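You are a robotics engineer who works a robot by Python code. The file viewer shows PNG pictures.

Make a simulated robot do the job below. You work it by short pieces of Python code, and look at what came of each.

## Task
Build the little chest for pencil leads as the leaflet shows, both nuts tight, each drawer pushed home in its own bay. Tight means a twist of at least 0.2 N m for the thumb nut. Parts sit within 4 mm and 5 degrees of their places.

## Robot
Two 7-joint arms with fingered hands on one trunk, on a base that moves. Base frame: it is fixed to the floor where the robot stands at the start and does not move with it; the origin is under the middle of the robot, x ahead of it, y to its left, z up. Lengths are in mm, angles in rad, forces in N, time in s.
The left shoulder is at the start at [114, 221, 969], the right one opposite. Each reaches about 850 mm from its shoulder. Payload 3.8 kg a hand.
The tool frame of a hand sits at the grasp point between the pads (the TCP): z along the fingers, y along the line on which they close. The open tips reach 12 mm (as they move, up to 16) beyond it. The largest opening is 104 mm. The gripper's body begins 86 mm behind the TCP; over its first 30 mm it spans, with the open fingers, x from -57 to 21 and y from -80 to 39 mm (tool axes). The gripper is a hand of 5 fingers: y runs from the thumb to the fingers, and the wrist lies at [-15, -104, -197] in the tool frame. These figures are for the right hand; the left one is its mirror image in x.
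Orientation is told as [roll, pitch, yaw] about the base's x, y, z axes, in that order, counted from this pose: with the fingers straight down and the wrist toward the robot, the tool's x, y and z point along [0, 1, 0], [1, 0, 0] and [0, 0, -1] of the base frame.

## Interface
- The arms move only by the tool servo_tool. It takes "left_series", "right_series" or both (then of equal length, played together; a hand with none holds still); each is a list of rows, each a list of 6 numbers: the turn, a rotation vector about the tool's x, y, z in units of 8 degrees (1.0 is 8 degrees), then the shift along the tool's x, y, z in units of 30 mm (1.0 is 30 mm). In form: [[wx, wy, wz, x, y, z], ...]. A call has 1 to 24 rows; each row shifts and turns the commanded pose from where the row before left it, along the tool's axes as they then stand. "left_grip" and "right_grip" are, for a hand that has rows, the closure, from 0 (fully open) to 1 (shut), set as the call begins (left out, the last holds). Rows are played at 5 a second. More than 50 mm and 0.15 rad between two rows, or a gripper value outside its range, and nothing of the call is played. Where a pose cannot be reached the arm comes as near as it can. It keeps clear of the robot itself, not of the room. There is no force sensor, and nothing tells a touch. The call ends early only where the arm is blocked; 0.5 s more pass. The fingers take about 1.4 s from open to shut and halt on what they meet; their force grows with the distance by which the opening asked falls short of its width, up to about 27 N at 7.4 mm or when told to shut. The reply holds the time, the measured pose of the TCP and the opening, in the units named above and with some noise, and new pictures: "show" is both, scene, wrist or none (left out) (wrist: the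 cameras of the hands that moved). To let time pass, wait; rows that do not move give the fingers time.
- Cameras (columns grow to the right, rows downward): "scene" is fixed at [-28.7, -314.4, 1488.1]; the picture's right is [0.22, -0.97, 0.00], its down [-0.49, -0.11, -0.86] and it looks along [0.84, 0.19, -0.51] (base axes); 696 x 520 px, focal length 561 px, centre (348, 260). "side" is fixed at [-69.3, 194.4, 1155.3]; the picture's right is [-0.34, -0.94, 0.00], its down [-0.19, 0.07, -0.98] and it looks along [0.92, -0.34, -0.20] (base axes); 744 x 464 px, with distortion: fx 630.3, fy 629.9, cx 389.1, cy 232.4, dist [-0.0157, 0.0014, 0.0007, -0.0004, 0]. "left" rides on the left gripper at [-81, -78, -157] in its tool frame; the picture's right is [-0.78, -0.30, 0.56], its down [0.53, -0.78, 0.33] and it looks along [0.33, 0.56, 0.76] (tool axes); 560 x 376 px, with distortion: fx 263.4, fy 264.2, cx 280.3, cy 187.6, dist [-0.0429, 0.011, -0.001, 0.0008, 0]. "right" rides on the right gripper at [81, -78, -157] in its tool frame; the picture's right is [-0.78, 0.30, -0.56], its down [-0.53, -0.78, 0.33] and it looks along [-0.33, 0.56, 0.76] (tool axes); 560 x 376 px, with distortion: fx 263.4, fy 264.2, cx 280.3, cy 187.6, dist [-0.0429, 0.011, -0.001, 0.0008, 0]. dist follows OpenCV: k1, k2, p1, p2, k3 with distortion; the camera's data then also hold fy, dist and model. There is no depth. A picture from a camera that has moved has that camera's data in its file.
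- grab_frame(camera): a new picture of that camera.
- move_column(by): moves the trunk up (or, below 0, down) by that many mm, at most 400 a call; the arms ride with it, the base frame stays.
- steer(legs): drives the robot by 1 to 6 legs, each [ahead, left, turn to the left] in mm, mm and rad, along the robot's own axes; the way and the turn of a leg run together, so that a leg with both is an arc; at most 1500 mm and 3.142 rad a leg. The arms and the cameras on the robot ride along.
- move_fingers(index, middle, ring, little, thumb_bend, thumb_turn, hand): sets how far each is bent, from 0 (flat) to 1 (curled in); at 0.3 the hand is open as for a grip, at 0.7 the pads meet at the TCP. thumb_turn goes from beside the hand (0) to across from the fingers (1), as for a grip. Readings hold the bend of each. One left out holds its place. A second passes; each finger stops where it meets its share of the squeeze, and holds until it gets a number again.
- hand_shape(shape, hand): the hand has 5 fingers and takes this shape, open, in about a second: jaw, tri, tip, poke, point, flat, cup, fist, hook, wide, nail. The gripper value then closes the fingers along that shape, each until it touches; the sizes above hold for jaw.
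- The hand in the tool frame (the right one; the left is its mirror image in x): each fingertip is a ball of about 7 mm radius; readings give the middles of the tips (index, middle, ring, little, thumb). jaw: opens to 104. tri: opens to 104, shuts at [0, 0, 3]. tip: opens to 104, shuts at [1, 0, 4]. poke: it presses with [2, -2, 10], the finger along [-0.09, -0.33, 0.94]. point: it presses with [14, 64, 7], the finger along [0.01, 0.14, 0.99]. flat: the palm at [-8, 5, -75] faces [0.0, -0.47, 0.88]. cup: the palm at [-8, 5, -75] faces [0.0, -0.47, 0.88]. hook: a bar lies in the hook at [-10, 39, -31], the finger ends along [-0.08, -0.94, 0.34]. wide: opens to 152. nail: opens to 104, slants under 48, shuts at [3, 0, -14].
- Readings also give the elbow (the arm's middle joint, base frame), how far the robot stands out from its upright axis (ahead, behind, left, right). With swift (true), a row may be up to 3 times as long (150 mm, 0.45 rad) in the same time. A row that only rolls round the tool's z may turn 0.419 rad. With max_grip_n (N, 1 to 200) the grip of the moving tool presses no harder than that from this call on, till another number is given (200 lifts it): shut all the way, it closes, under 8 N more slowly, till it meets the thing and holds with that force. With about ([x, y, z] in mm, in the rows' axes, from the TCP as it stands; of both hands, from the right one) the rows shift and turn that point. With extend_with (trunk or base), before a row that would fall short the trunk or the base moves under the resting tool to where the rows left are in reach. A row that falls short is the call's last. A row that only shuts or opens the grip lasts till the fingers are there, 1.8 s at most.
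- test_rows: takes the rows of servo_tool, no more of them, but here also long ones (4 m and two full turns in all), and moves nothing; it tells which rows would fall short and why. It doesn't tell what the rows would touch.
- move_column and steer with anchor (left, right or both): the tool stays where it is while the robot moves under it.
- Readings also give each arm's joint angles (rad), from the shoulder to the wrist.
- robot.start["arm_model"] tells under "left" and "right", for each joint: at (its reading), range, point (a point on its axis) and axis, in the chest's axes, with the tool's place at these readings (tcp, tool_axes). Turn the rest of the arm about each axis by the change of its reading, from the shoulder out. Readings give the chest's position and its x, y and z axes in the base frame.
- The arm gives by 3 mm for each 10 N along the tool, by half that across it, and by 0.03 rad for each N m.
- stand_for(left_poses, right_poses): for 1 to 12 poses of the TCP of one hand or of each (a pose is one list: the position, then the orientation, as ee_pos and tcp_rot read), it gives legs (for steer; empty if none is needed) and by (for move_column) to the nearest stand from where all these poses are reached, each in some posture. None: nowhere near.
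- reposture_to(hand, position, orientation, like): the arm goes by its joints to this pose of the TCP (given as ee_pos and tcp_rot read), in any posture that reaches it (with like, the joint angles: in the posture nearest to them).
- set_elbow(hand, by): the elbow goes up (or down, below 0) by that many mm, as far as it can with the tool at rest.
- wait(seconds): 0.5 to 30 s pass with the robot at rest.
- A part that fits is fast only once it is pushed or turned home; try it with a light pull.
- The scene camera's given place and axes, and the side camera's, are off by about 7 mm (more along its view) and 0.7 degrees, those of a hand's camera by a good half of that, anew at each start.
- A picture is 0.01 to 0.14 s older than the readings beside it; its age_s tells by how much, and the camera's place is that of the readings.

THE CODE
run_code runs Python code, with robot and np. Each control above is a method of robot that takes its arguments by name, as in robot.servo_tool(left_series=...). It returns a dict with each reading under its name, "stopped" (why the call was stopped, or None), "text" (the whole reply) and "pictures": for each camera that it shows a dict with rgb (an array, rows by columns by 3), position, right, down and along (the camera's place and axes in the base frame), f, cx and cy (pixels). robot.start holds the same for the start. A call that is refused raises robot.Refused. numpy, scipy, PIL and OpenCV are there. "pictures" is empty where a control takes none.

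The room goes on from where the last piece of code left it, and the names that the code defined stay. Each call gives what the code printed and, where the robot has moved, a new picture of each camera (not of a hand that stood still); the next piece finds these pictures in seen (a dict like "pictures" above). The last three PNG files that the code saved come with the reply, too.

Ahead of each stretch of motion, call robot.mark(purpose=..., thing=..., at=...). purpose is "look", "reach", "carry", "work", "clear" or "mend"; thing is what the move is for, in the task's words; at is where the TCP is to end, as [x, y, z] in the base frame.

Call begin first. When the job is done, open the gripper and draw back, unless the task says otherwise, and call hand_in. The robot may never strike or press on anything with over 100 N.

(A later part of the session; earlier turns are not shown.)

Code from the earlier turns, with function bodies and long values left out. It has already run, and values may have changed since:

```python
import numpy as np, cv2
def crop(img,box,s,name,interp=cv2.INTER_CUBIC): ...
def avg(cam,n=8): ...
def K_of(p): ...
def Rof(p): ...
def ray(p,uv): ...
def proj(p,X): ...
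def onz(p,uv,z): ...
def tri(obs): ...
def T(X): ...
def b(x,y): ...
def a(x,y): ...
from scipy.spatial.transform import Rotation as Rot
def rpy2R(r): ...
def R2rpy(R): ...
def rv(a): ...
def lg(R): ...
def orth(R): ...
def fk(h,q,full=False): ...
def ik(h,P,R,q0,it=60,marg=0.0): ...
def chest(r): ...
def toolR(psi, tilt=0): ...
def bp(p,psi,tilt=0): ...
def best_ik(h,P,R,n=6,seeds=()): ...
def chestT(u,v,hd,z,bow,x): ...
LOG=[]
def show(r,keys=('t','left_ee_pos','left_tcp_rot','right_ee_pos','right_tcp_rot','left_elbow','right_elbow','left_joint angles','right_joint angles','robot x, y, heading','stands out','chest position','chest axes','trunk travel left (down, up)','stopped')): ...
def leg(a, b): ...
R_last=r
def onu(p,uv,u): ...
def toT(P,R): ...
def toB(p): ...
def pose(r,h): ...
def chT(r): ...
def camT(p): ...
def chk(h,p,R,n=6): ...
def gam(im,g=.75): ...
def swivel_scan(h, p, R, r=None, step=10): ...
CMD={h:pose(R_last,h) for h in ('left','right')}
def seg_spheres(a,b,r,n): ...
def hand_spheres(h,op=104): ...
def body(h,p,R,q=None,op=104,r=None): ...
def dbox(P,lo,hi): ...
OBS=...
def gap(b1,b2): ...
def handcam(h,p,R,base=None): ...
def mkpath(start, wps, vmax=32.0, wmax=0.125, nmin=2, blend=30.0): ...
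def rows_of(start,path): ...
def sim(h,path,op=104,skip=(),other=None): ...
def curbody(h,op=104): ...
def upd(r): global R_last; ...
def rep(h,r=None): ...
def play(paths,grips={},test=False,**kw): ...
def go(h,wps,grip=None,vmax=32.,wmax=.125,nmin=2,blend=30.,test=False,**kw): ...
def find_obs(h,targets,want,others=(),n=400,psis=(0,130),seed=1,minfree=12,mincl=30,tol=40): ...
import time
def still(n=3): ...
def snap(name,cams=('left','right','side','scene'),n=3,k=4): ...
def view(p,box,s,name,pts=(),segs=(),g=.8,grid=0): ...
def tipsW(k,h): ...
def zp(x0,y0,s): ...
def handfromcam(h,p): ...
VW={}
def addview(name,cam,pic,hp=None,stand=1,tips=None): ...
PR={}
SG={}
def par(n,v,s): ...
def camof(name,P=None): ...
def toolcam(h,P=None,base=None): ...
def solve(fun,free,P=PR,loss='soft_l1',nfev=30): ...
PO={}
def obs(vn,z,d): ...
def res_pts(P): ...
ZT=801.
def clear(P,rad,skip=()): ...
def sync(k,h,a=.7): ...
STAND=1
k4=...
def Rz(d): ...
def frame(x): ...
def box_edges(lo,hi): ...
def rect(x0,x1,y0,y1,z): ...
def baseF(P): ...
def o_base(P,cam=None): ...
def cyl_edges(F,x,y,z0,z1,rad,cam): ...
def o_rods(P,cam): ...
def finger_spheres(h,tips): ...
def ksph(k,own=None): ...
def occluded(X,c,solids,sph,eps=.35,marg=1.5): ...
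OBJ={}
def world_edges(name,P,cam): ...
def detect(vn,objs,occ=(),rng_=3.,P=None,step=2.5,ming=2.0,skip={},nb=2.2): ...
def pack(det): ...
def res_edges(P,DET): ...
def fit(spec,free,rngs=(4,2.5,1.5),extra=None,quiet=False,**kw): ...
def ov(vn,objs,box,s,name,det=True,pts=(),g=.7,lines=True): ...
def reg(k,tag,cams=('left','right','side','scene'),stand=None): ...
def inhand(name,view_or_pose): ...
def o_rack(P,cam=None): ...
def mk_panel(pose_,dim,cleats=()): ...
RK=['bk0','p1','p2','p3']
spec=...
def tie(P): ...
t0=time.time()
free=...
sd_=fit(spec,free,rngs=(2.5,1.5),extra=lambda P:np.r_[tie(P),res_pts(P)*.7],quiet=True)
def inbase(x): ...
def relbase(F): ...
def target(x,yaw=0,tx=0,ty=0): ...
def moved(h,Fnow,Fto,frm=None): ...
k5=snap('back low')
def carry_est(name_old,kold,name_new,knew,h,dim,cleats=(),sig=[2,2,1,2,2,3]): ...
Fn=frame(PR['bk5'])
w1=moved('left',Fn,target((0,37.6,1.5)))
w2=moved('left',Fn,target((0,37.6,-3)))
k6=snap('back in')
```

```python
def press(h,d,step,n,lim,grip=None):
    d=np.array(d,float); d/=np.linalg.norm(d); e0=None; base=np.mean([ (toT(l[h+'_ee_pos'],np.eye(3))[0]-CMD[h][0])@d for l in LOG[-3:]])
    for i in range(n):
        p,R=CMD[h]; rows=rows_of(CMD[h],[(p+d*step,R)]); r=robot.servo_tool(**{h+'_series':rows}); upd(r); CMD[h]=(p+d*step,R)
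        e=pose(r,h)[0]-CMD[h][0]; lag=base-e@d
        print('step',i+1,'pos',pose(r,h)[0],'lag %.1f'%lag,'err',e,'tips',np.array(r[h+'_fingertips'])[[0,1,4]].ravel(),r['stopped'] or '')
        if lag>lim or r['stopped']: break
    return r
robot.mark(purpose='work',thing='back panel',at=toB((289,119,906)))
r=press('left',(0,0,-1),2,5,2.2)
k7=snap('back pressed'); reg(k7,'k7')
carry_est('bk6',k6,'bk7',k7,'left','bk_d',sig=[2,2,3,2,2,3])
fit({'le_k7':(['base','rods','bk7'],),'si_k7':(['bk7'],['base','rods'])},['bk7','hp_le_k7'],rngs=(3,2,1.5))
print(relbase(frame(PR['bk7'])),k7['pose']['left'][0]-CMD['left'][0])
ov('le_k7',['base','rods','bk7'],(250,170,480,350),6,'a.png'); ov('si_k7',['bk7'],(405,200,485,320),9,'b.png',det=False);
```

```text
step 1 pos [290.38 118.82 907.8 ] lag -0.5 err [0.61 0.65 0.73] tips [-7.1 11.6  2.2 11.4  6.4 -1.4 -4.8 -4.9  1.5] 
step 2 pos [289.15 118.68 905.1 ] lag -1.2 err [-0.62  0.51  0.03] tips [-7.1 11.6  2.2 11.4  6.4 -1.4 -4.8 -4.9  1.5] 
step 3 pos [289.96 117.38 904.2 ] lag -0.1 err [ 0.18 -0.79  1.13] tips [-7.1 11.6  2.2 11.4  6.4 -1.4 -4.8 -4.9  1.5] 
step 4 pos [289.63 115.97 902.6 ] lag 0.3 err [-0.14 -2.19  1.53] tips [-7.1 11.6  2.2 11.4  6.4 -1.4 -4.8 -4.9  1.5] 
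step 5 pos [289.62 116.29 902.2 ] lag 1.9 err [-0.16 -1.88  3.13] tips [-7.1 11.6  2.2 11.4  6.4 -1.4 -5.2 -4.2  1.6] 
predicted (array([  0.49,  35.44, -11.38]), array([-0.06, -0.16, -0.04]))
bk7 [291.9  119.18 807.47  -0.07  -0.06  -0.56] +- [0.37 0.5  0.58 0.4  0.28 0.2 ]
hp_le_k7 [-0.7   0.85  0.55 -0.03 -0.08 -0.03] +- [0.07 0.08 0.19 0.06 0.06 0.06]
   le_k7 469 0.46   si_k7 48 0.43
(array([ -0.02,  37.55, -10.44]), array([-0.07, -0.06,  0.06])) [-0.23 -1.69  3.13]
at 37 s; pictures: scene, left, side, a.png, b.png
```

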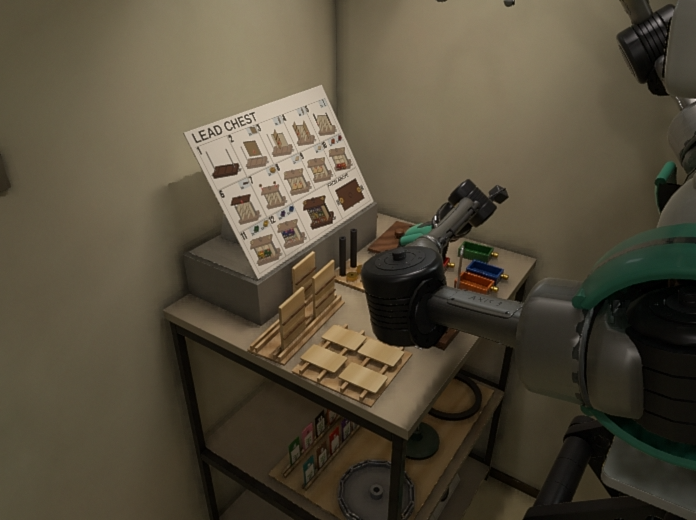

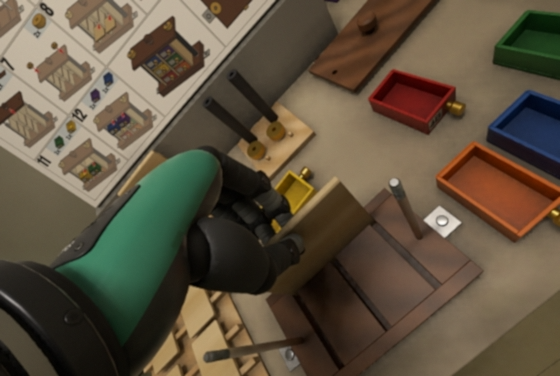

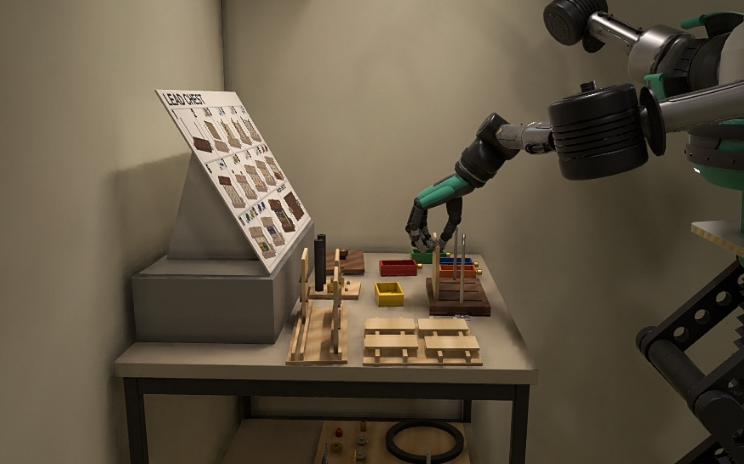

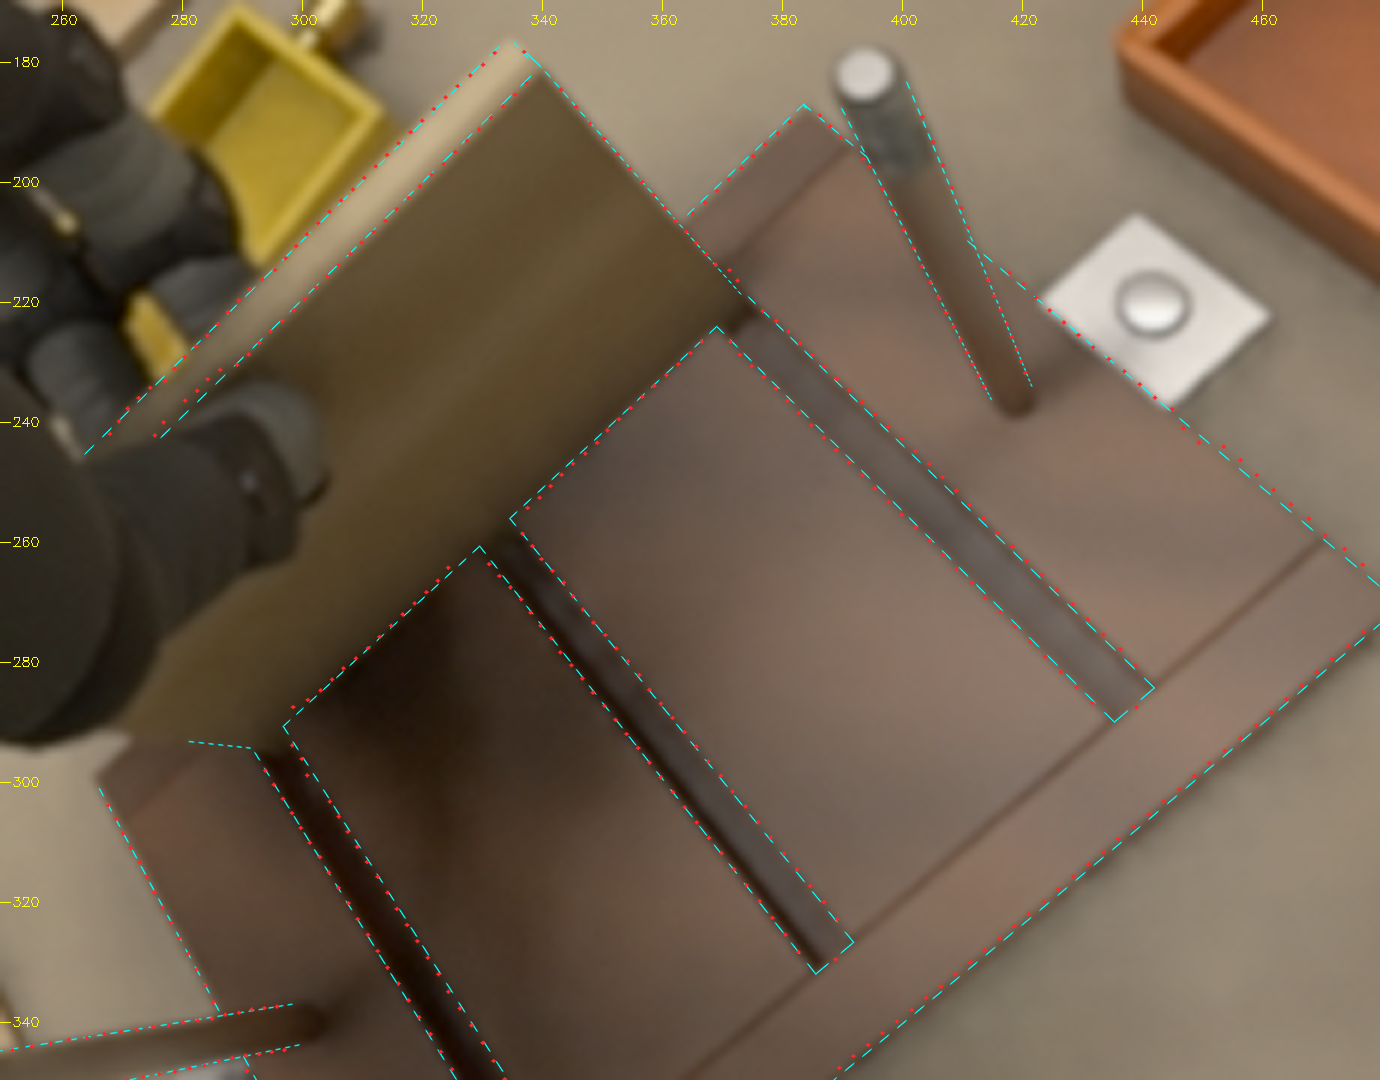

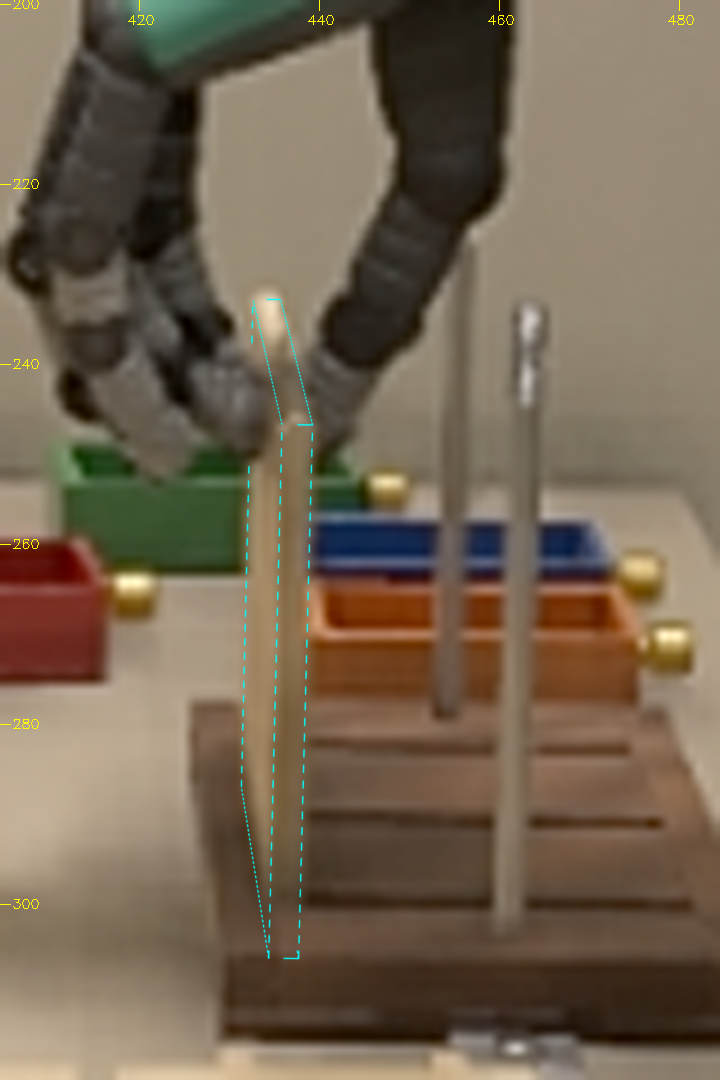

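```python
def panelfit(tag,old,kold,k,h,dim,cleats=(),others=(),name=None,sig=[2,2,3,2,2,3],views=None,rngs=(3,2,1.5)):
    nm=name or 'pn_'+tag; carry_est(old,kold,nm,k,h,dim,cleats,sig); own=h[:2]+'_'+tag
    spec={own:(['base','rods',nm]+list(others),),'si_'+tag:([nm],['base','rods']+list(others))}
    fr=[nm,'hp_'+own]
    for v in (views or ()):
        spec[v+'_'+tag]=(['base','rods',nm]+list(others),) if v in('le','ri') else ([nm],['base','rods']+list(others))
        if v in('le','ri'): fr.append('hp_'+v+'_'+tag)
    fit(spec,fr,rngs=rngs); print('REL',relbase(frame(PR[nm])),'tips',k['tips'][h][[0,1,4]].ravel(),'lag',k['pose'][h][0]-CMD[h][0]); return nm
def reg(k,tag,cams=('left','right','side','scene'),stand=None):
    for c in cams:
        if c not in k: continue
        n=c[:2]+'_'+tag
        if c in ('left','right'):
            addview(n,c,k[c],k['pose'][c],stand or STAND,k['tips'][c]); par('hp_'+n,np.zeros(6),[.9,.9,.9,.15,.15,.15])
        else: addview(n,c,k[c])
        VW[n]['sph']=ksph(k,c)
p,R=CMD['left']
r=play({'left':[(p+[0,0,-2.5],R)]})
k8=snap('pressed more',n=1); reg(k8,'k8'); panelfit('k8','bk7',k7,k8,'left','bk_d')
r=play({'left':[(p+[0,0,1],R),(p+[0,0,4.5],R)]})
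k9=snap('pulled',n=1); reg(k9,'k9'); panelfit('k9','pn_k8',k8,k9,'left','bk_d')
```

```text
left t 37.4 pos [289.35 117.58 901.9 ] err [-0.42 -0.59  5.33] rot err deg [0.3  0.29 0.07] w 0.8 q [1.384, -0.077, -1.592, 1.37, 0.682, -1.269, 1.346] elbow [ -89.36  -27.11 1122.5 ] chest [  66.32 -352.71 1203.4 ]  
predicted (array([  0.05,  38.8 , -10.73]), array([ 0.  , -0.2 ,  0.06]))
pn_k8 [292.02 119.45 807.66   0.12  -0.12  -0.53] +- [0.37 0.49 0.59 0.39 0.27 0.2 ]
hp_le_k8 [-0.44 -0.19  0.64 -0.05 -0.07 -0.05] +- [0.07 0.08 0.2  0.07 0.06 0.06]
   le_k8 470 0.43   si_k8 49 0.45
REL (array([  0.1 ,  37.83, -10.25]), array([ 0.12, -0.12,  0.09])) tips [-7.1 11.6  2.2 11.4  6.4 -1.4 -5.2 -4.2  1.6] lag [-0.38 -0.57  5.33]
left t 38.6 pos [290.19 117.04 902.1 ] err [ 0.42 -1.13 -1.47] rot err deg [-0.01  0.44  0.13] w 1.0 q [1.4, -0.075, -1.6, 1.377, 0.7, -1.272, 1.353] elbow [ -88.65  -28.45 1127.9 ] chest [  65.78 -351.84 1203.9 ]  
predicted (array([ 0.64, 36.81, -9.92]), array([-0.2 ,  0.03,  0.15]))
pn_k9 [292.15 119.47 809.17   0.54  -0.36  -0.5 ] +- [0.34 0.48 0.63 0.39 0.26 0.2 ]
hp_le_k9 [-1.51 -0.12  2.13  0.03  0.01 -0.06] +- [0.08 0.09 0.21 0.07 0.07 0.06]
   le_k9 466 0.42   si_k9 49 0.41
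REL (array([ 0.23, 37.84, -8.74]), array([ 0.54, -0.36,  0.13])) tips [-7.1 11.6  2.2 11.4  6.4 -1.4 -5.1 -4.4  1.3] lag [ 0.4  -1.08 -1.32]
at 39 s; pictures: scene, side
```

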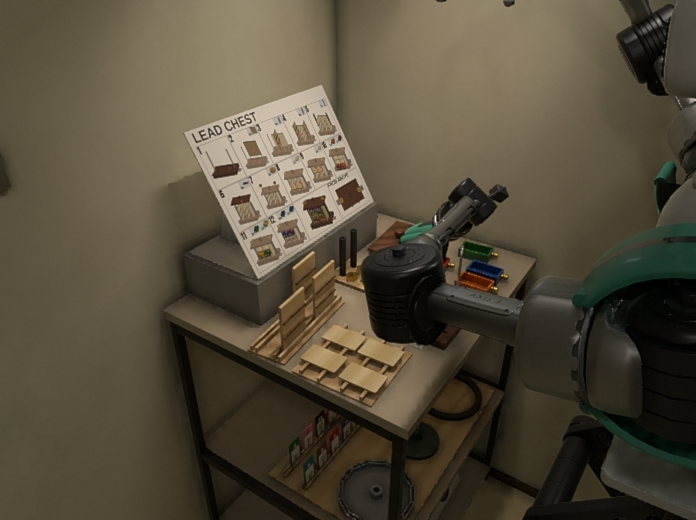

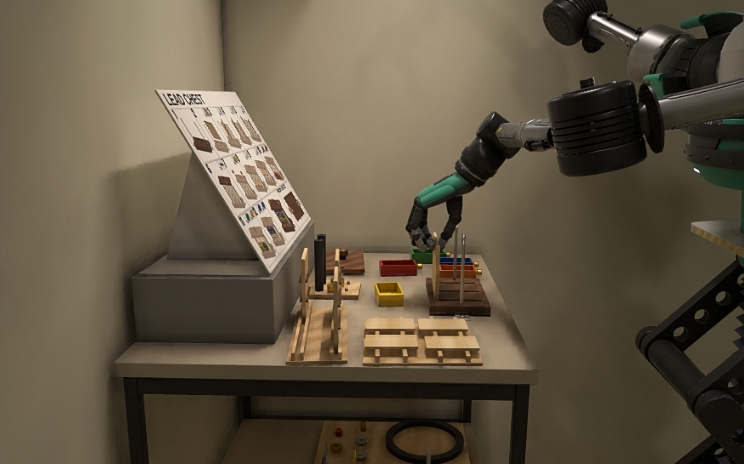

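```python
def vispose(vn):
    p,R=VW[vn]['hp']; e=PR['hp_'+vn]; return p+e[:3],rv(np.radians(e[3:]))@R
for vn,k_ in (('le_k5',k5),('le_k6',k6),('le_k9',k9)):
    p,R=vispose(vn); print(vn,p-k_['cmd']['left'][0],np.degrees(lg(R@k_['cmd']['left'][1].T)))
p,R=CMD['left']
r=play({'left':[(p+[0,0,-3.2],R)]})
robot.mark(purpose='clear',thing='back panel',at=toB(p+[-20,20,60]))
p,R=CMD['left']
r=play({'left':[(p,R),(p,R)]+mkpath((p,R),[(p+[0,0,35],R),(p+[-25,25,70],toolR(80))],vmax=25,blend=15)},{'left':.68})
robot.mark(purpose='reach',thing='divider',at=toB((181,337,906)))
r=robot.hand_shape(shape='tip',hand='left'); upd(r); print(r['left_fingertips'],r['left_bend'],r['left_gripper_width'])
k10=snap('tip shape'); reg(k10,'k10')
tc=toolcam('left')
def onx(p,uv,x): o,v=ray(p,uv); return o+v*(x-o[0])/v[0]
z_=zp(200,140,5)
print('k3 PIP,DIP',onx(tc,z_(322,210),-13.5),onx(tc,z_(425,325),-12.5),'k2',onx(tc,z_(312,185),-13.5),onx(tc,z_(405,290),-12))
par('bk',np.r_[inbase((0,37.6,-10.3)),0,0,PR['base'][3]],[1,1,1.5,3,.3,.5]); OBJ['bk']=mk_panel('bk','bk_d')
fit({'le_k10':(['base','rods','bk'],),'si_k10':(['bk'],['base','rods'])},['bk','hp_le_k10'],rngs=(4,2,1.5)); print(relbase(frame(PR['bk'])))
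view(camof('si_k10'),(350,100,500,320),5,'a.png',[np.r_[t,7] for t in tipsW(k10,'left')],grid=20)
ov('le_k10',['base','rods','bk'],(180,100,500,376),4,'b.png');
```

```text
le_k5 [-0.64 -0.64  1.14] [-0.07  0.28  0.21]
le_k6 [-0.86 -0.52  1.36] [0.09 0.52 0.1 ]
le_k9 [-1.11 -1.21  0.81] [0.01 0.45 0.07]
left t 39.7 pos [288.39 117.86 903.9 ] err [-1.38 -0.31  3.53] rot err deg [0.11 0.46 0.13] w 0.9 q [1.396, -0.079, -1.602, 1.372, 0.695, -1.269, 1.353] elbow [ -90.84  -30.01 1125.6 ] chest [  66.16 -354.27 1204.8 ]  
left t 42.8 pos [265.41 144.18 971.4 ] err [0.64 1.01 1.03] rot err deg [0.21 0.2  0.15] w 34.3 q [1.522, -0.073, -1.517, 1.365, 0.794, -1.44, 1.332] elbow [ -90.51  -17.19 1160.3 ] chest [  66.65 -353.01 1202.8 ]  
[[-1.2, 57.9, 3.3], [9.0, -3.4, -45.4], [25.4, -6.9, -51.9], [36.1, -8.8, -55.5], [-0.2, -58.2, 1.9]] [0.31, 0.91, 0.93, 0.93, 0.33, 0.97] 98.7
k3 PIP,DIP [-13.5   34.36 -28.25] [-12.5   22.64  -6.79] k2 [-13.5   38.76 -28.73] [-12.    28.94  -8.11]
bk [292.03 118.98 807.54  -0.05   0.03  -0.56] +- [0.32 0.4  0.63 0.28 0.22 0.14]
hp_le_k10 [-0.2  -1.7   0.26 -0.08  0.15  0.14] +- [0.24 0.15 0.27 0.07 0.1  0.06]
   le_k10 410 0.43   si_k10 53 0.28
(array([  0.11,  37.35, -10.37]), array([-0.05,  0.03,  0.07]))
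at 45 s; pictures: scene, left, side, a.png, b.png
```

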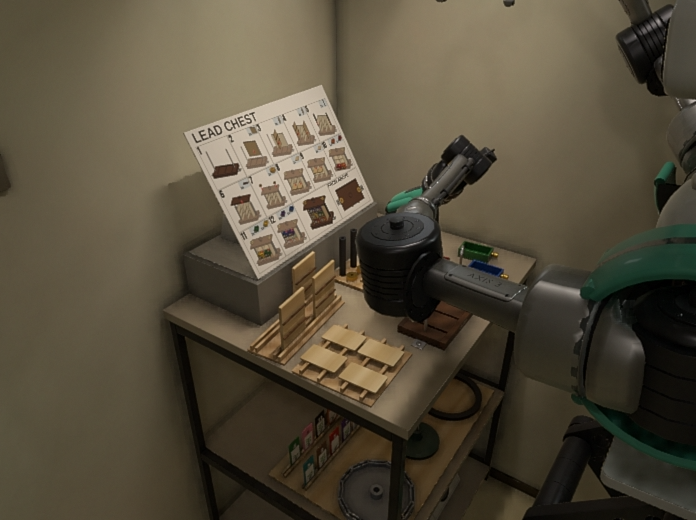

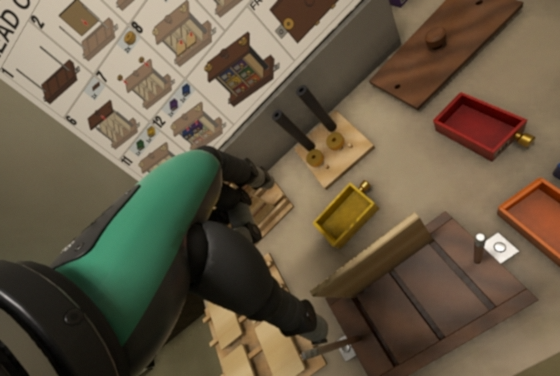

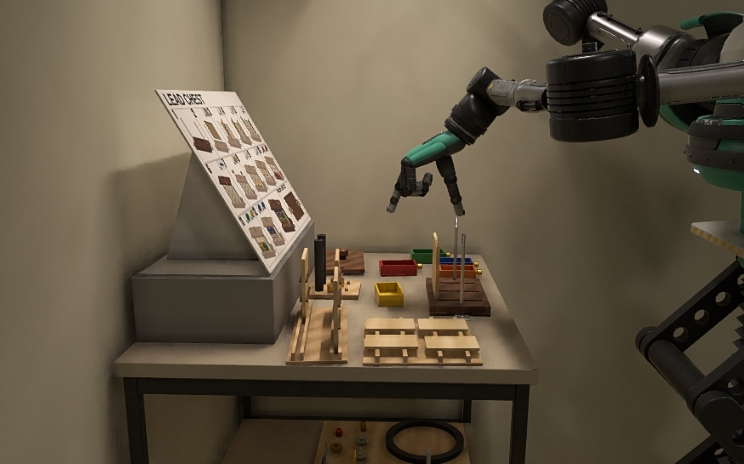

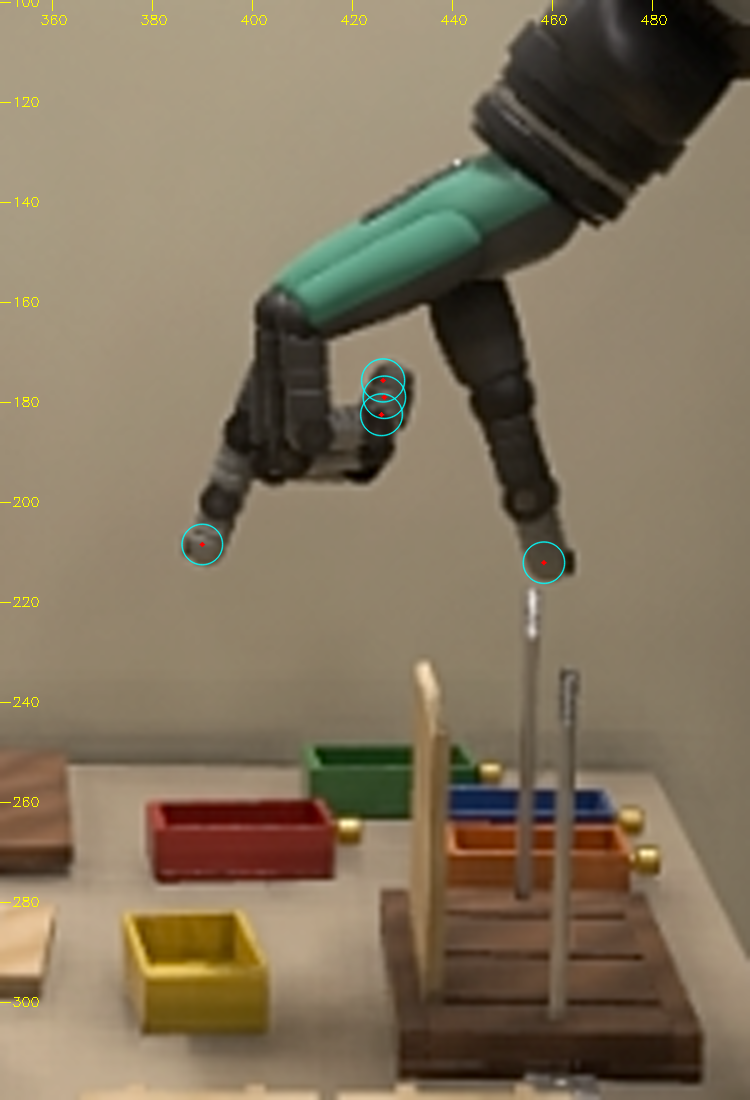

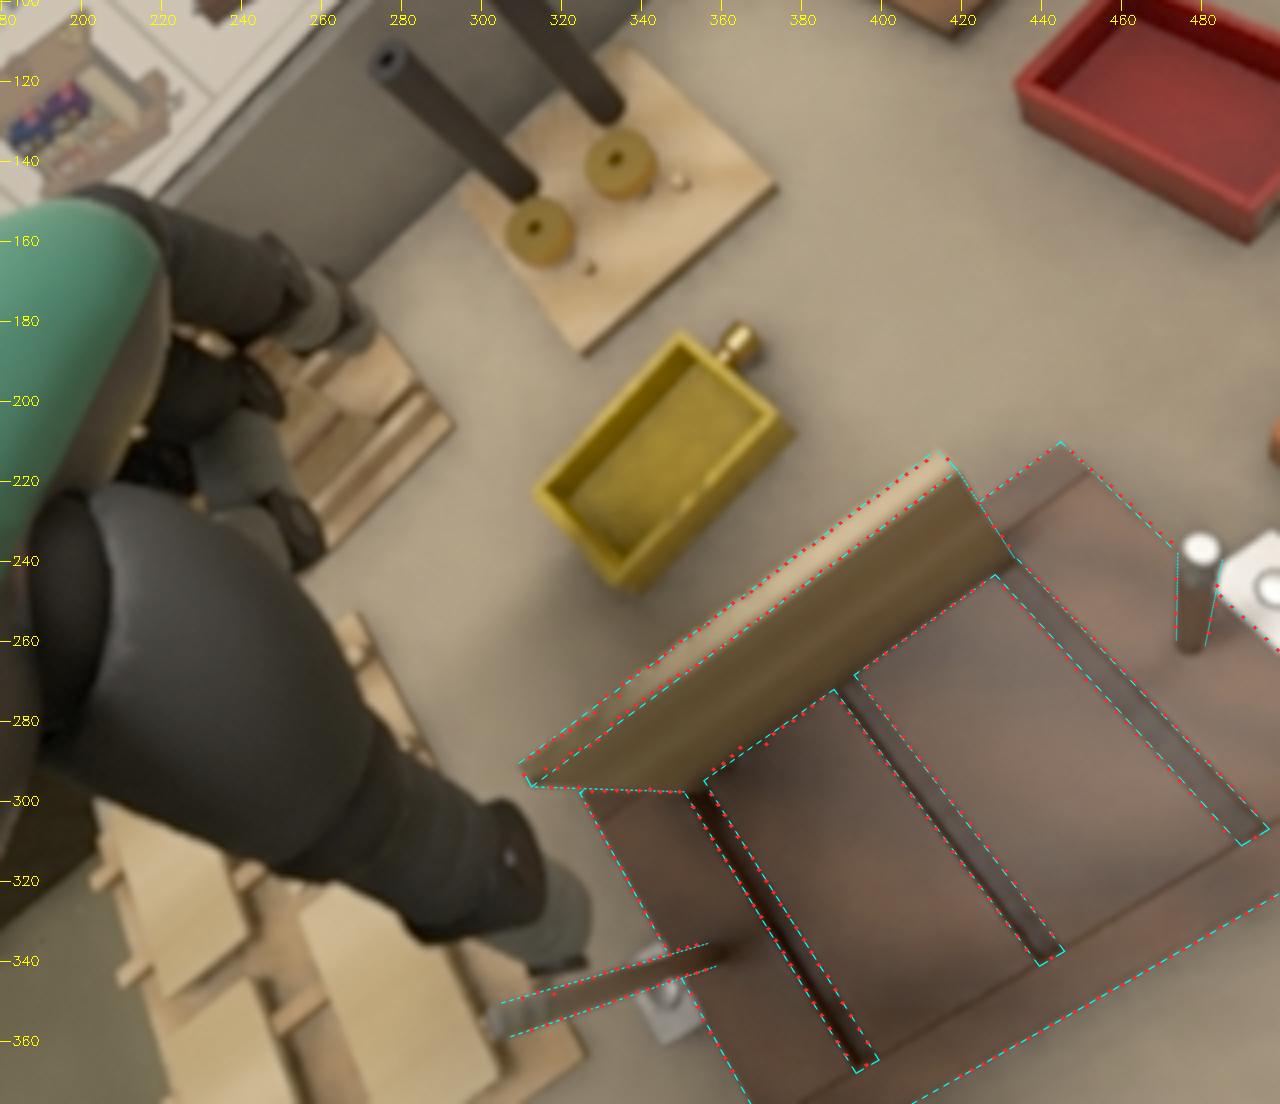

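```python
par('lstand',[77,367,906,-.8,432],[5,5,3,1,6])
def o_stand(P,cam=None):
    s=P['lstand']; lo,hi=(0,0,-105),(s[4],200,0)
    return (np.array(s[:3]),Rz(s[3])),np.array([((0,0,0),(s[4],0,0)),((0,0,0),(0,120,0)),((0,0,0),(0,0,-100)),((s[4],0,0),(s[4],0,-100))],float),[(lo,hi)]
OBJ['lstand']=o_stand
print(tri([(camof('le_k1'),zp(200,140,4)(552,324)),(camof('le_k2'),zp(200,140,5)(432,257)),(camof('sc0'),zp(240,245,10)(168,403))]),PR['pt_lfBL'],PR['pt_lfBR'])
fit({v:(['lstand'],o) for v,o in (('le_k1',RK),('le_k2',RK),('le_k4',['bk4']),('le_k10',[]),('sc0',RK),('sd0',RK))},['lstand'],rngs=(3,2),ming=1.2)
ov('le_k2',['lstand'],(230,0,560,260),4,'a.png');
CMD['left']=(CMD['left'][0]+[-.4,-.6,1.1],rv(np.radians([.05,.35,.15]))@CMD['left'][1])
r=robot.move_column(by=-90,anchor='left'); upd(r); rep('left'); print(r['chest axes'],pose(r,'right')[0],r['right_joint angles'],T(r['right_elbow']))
print(chk('left',(181,336.5,907.5),toolR(94)),chk('left',(291,78,905),toolR(0)),chk('left',(291,78,1030),toolR(0)),chk('left',(344,94,905),toolR(0)))
```

```text
(array([ 76.42, 368.93, 898.29]), [0.2, 0.3, 0.4]) [ 86.43 373.17 905.42] [504.94 368.37 905.32]
lstand [ 78.53 364.24 906.32  -0.04 435.91] +- [0.13 0.17 0.14 0.04 0.27]
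   le_k1 95 0.81   le_k2 88 0.75   le_k4 66 0.81   le_k10 73 0.44   sc0 83 1.93   sd0 73 1.68
left t 47.3 pos [265.71 143.12 972.4 ] err [1.34 0.55 0.93] rot err deg [ 0.34 -0.13 -0.12] w 98.7 q [1.733, -0.079, -1.363, 1.457, 0.88, -1.634, 1.306] elbow [ -86.91    9.14 1104.  ] chest [  67.22 -323.98 1114.2 ]  
[[0.3821, 0.9047, -0.1883], [-0.9212, 0.3891, 0.0001], [0.0733, 0.1734, 0.9821]] [ 367.21  110.92 1297.  ] [2.299, 0.878, -1.04, 1.48, -1.693, 2.007, -2.587] [ 506.63 -134.92 1225.9 ]
(0.24, array([ 1.71, -0.16, -1.45,  0.7 ,  0.89, -1.26,  1.05]), array([ -65.06,    4.27, 1095.26])) (0.47, array([ 1.57,  0.06, -1.38,  1.47,  1.47, -1.09, -0.18]), array([-129.62,   12.61, 1057.27])) (0.42, array([ 1.78,  0.01, -1.24,  1.39,  1.63, -1.26, -0.16]), array([-115.88,   15.03, 1122.79])) (0.26, array([ 1.58, -0.14, -1.36,  1.18,  1.48, -1.09, -0.27]), array([ -69.56,    2.43, 1062.97]))
at 47 s; pictures: scene, right, side, a.png
```

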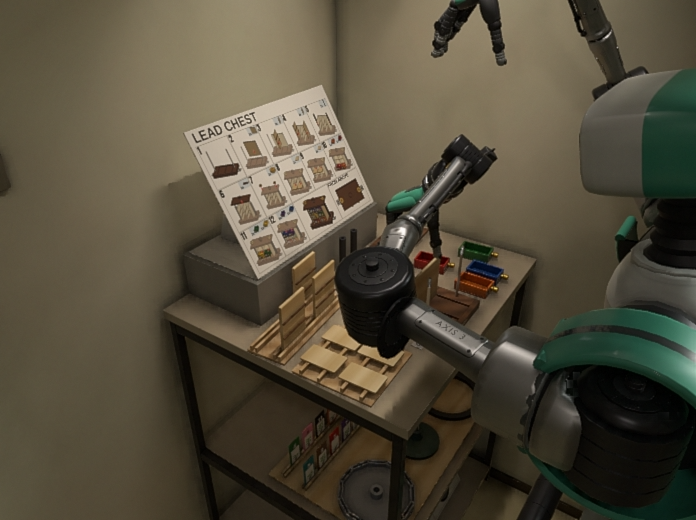

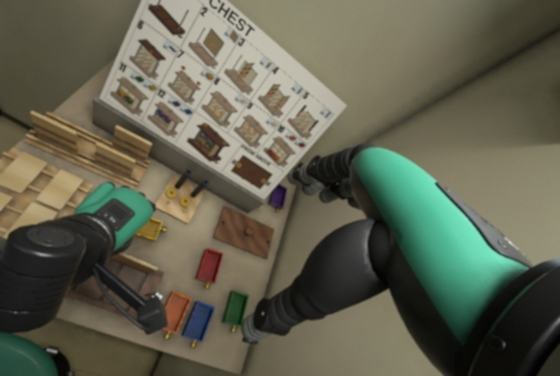

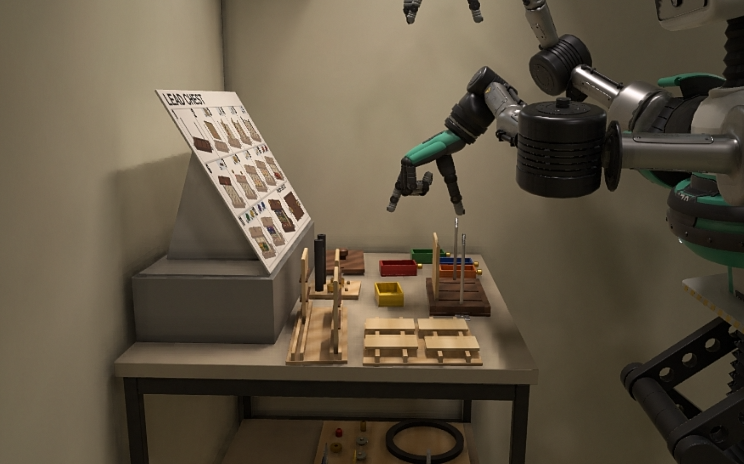

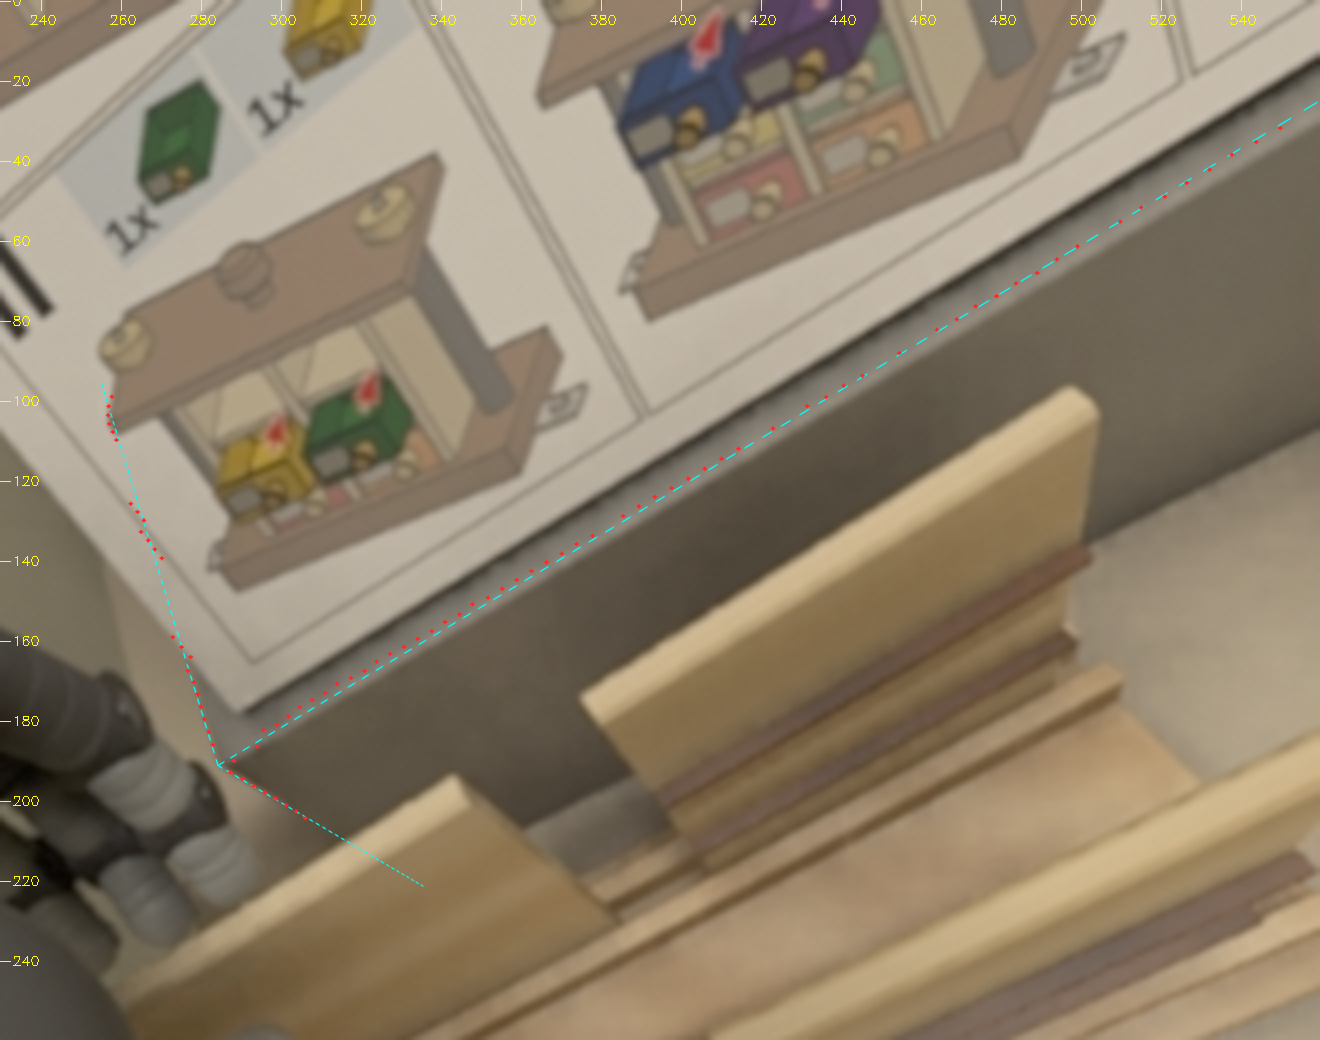

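```python
PR['lstand'][:]=[76.4,368.9,899,-.7,438]; OBS['stand']=((76,366,ZT),(514,570,900))
CMD['right']=pose(R_last,'right')
Rg=toolR(94)
wps=[((200,290,965),toolR(91)),((181.4,335.8,940),Rg),((181.4,336,906),Rg)]
path=mkpath(CMD['left'],wps,vmax=26,blend=14); print(len(path),sim('left',path,10,other=curbody('right'),skip=('rack',)))
t=play({'left':path},test=True)
if 'every row' in t['text']:
    path=mkpath(CMD['left'],wps[:2]+[((181.4,336,926),Rg)],vmax=26,blend=14)
    r=play({'left':path},{'left':.82})
    k11=snap('over p3',n=2); reg(k11,'k11')
    fit({'le_k11':(['p1','p2','p3'],['rack'])},['hp_le_k11'],rngs=(4,2,1.5)); p,R=vispose('le_k11'); print(p,p-CMD['left'][0],np.degrees(lg(R@CMD['left'][1].T)),k11['tips']['left'])
    tp=[np.r_[p+R@t,7] for t in k11['tips']['left']]
    ov('le_k11',['p1','p2','p3'],(180,100,480,376),4,'a.png',pts=tp); ov('si_k11',['p3'],(260,190,360,300),9,'b.png',pts=tp);
```

```text
12 ({'stand': 10, 'rodL': 66, 'leaflet': 8}, np.float64(0.0), array([ 1.68, -0.16, -1.4 ,  0.71,  0.83, -1.27,  1.03]))
every row is in reach
left fingertips at the last pose, as now bent (base frame): [[910.0, 37.0, 904.0], [883.0, -19.0, 952.0], [866.0, -18.0, 960.0], [855.0, -16.0, 966.0], [875.0, -76.0, 903.0]]
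left t 49.9 pos [181.39 337.5  926.8 ] err [-0.01  1.5   0.8 ] rot err deg [-0.33 -0.14  0.13] w 20.0 q [1.787, -0.154, -1.52, 0.709, 1.004, -1.267, 1.049] elbow [ -65.17    8.41 1110.4 ] chest [  67.63 -321.37 1108.9 ]  
hp_le_k11 [ 0.95 -0.58 -1.14  0.07  0.01 -0.26] +- [0.18 0.08 0.25 0.07 0.13 0.04]
   le_k11 363 0.65
[182.34 336.91 925.71] [ 0.94  0.91 -0.29] [-0.15 -0.12 -0.13] [[ -1.4  15.6   4.1]
 [  8.7  -4.4 -46.9]
 [ 25.   -7.4 -55.4]
 [ 36.4  -7.8 -61.3]
 [  0.7 -17.2   2.6]]
at 51 s; pictures: scene, left, side, a.png, b.png
```

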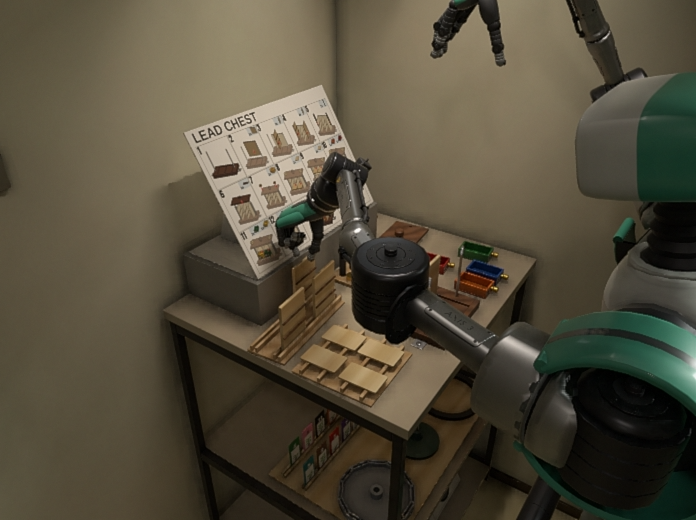

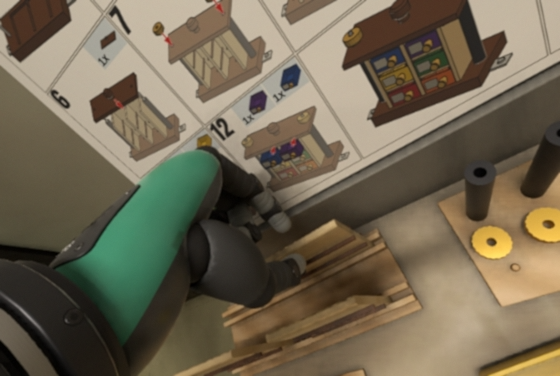

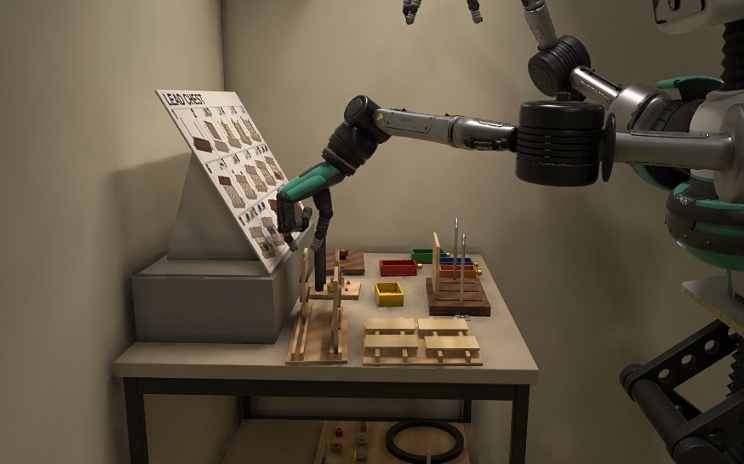

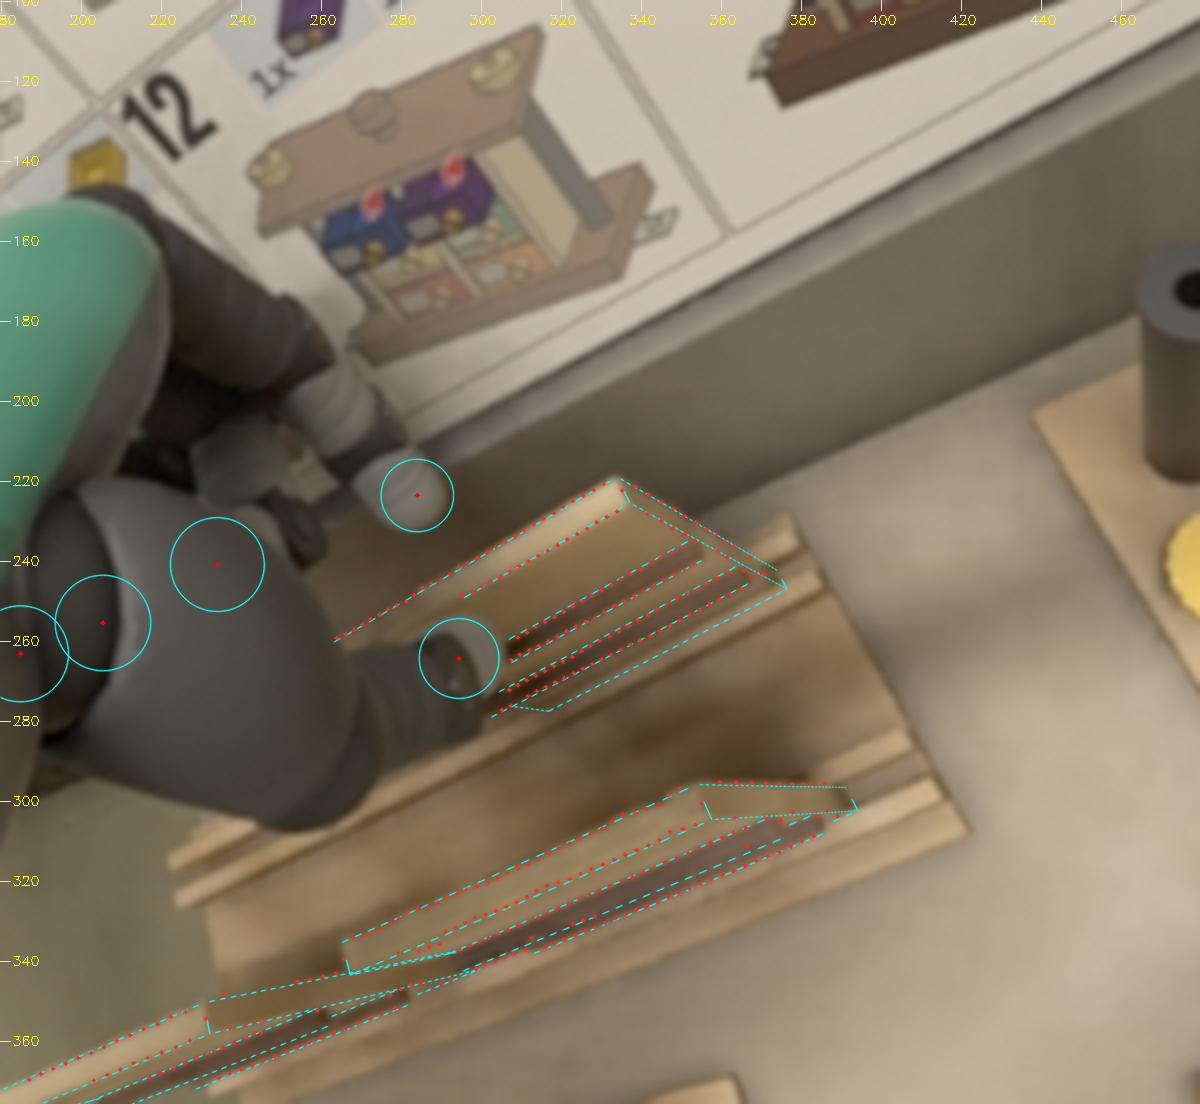

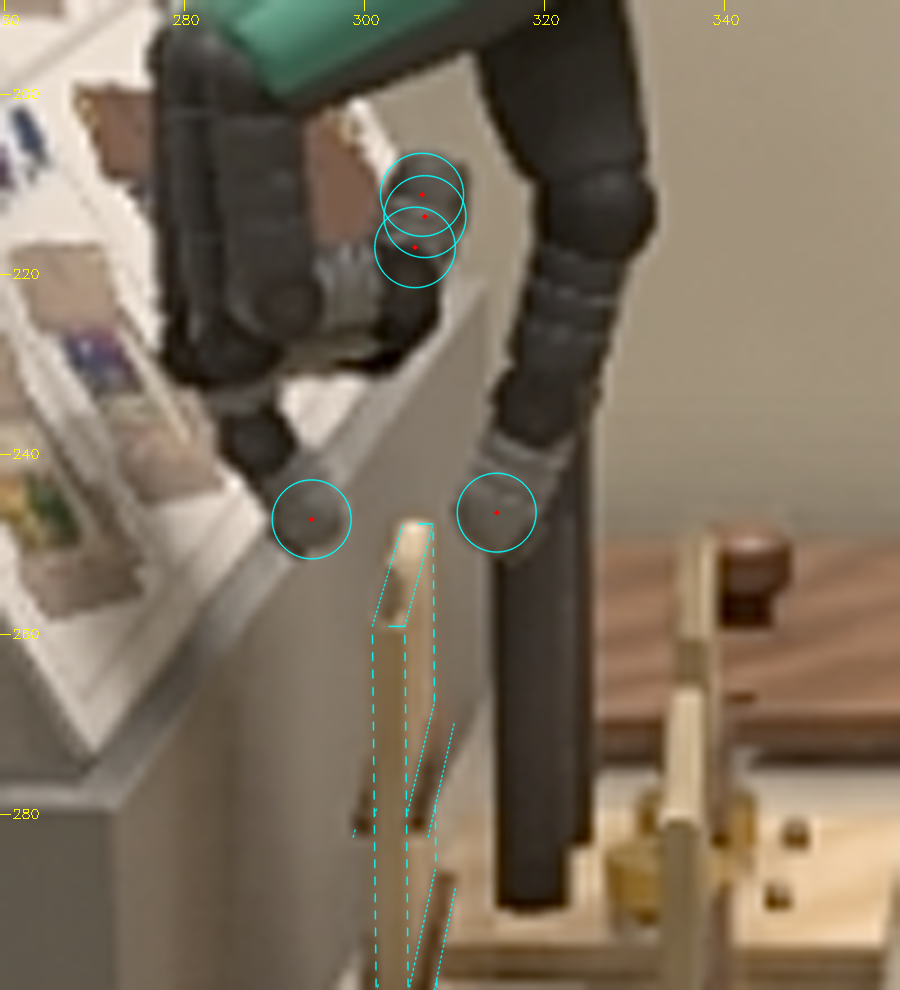

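```python
def vsync(h,vn,a=.8):
    p,R=vispose(vn); CMD[h]=(CMD[h][0]+a*(p-CMD[h][0]),rv(a*lg(R@CMD[h][1].T))@CMD[h][1])
def grip(h,g,**kw):
    r=robot.servo_tool(**{h+'_series':[[0.]*6],h+'_grip':g},**kw); upd(r); print('grip',r[h+'_gripper_width'],np.array(r[h+'_fingertips'])[[0,1,4]].ravel(),r['stopped'] or ''); return r
vsync('left','le_k11')
r=go('left',[((181.4,336.8,905),Rg)],vmax=10)
r=grip('left',1.0)
k12=snap('p3 gripped',n=1); reg(k12,'k12')
par('p3g',PR['p3'],[1,1,.3,2,.3,2]); OBJ['p3g']=mk_panel('p3g','sd_d',(-1,1))
fit({'le_k12':(['p1','p2','p3g'],['rack']),'si_k12':(['p3g'],['p1','p2','rack'])},['hp_le_k12','p3g'],rngs=(3,2,1.5)); p,R=vispose('le_k12'); print(p,p-CMD['left'][0])
robot.mark(purpose='carry',thing='divider',at=toB((291,78,905)))
p0,Ra=CMD['left']
r=go('left',[(p0+[0,-.5,22],Ra),(p0+[2,-6,60],Ra)],vmax=16,blend=10)
k13=snap('p3 lifted',n=1); reg(k13,'k13')
carry_est('p3g',k12,'p3l',k13,'left','sd_d',(-1,1),sig=[4,4,2,4,4,6])
fit({'le_k13':(['p1','p2','p3l'],['rack']),'si_k13':(['p3l'],['p1','p2','rack'])},['hp_le_k13','p3l'],rngs=(5,3,1.5)); print(k13['tips']['left'][[0,4]])
ov('le_k13',['p1','p2','p3l'],(180,100,480,376),4,'a.png'); ov('si_k13',['p3l'],(260,190,360,330),8,'b.png');
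```

```text
left t 51.9 pos [180.91 336.78 905.9 ] err [-0.49 -0.02  0.9 ] rot err deg [ 0.27  0.19 -0.05] w 20.0 q [1.765, -0.14, -1.576, 0.74, 1.007, -1.234, 1.093] elbow [ -71.25    7.53 1104.4 ] chest [  68.27 -321.66 1110.3 ]  
grip 3.3 [ -1.8   8.7   3.6   9.1  -3.9 -48.8   0.3  -6.2   1.3] 
hp_le_k12 [-0.32 -1.2  -1.55 -0.12 -0.24 -0.09] +- [0.32 0.07 0.43 0.07 0.14 0.04]
p3g [181.43 339.25 807.61   3.6    0.83   3.45] +- [0.42 0.21 0.29 0.16 0.23 0.24]
   le_k12 339 0.76   si_k12 42 1.12
[180.53 336.04 903.9 ] [-0.87 -0.76 -1.1 ]
left t 55.3 pos [183.27 331.05 962.6 ] err [-0.13  0.25 -2.4 ] rot err deg [0.16 0.18 0.07] w 3.6 q [1.848, -0.145, -1.506, 0.742, 1.033, -1.325, 1.045] elbow [ -68.76    8.88 1129.  ] chest [  68.23 -321.25 1110.3 ]  
predicted (array([-110.39,  250.13,   46.84]), array([3.54, 0.83, 4.1 ]))
hp_le_k13 [-0.32 -0.05 -0.82 -0.12  0.07 -0.04] +- [0.38 0.15 0.56 0.09 0.14 0.05]
p3l [182.22 329.76 872.59   2.99   3.4    2.68] +- [0.55 0.2  0.76 0.16 0.36 0.22]
   le_k13 338 0.91   si_k13 51 0.88
[[-1.8  8.7  3.6]
 [ 0.1 -5.3  2.2]]
at 56 s; pictures: scene, left, side, a.png, b.png
```

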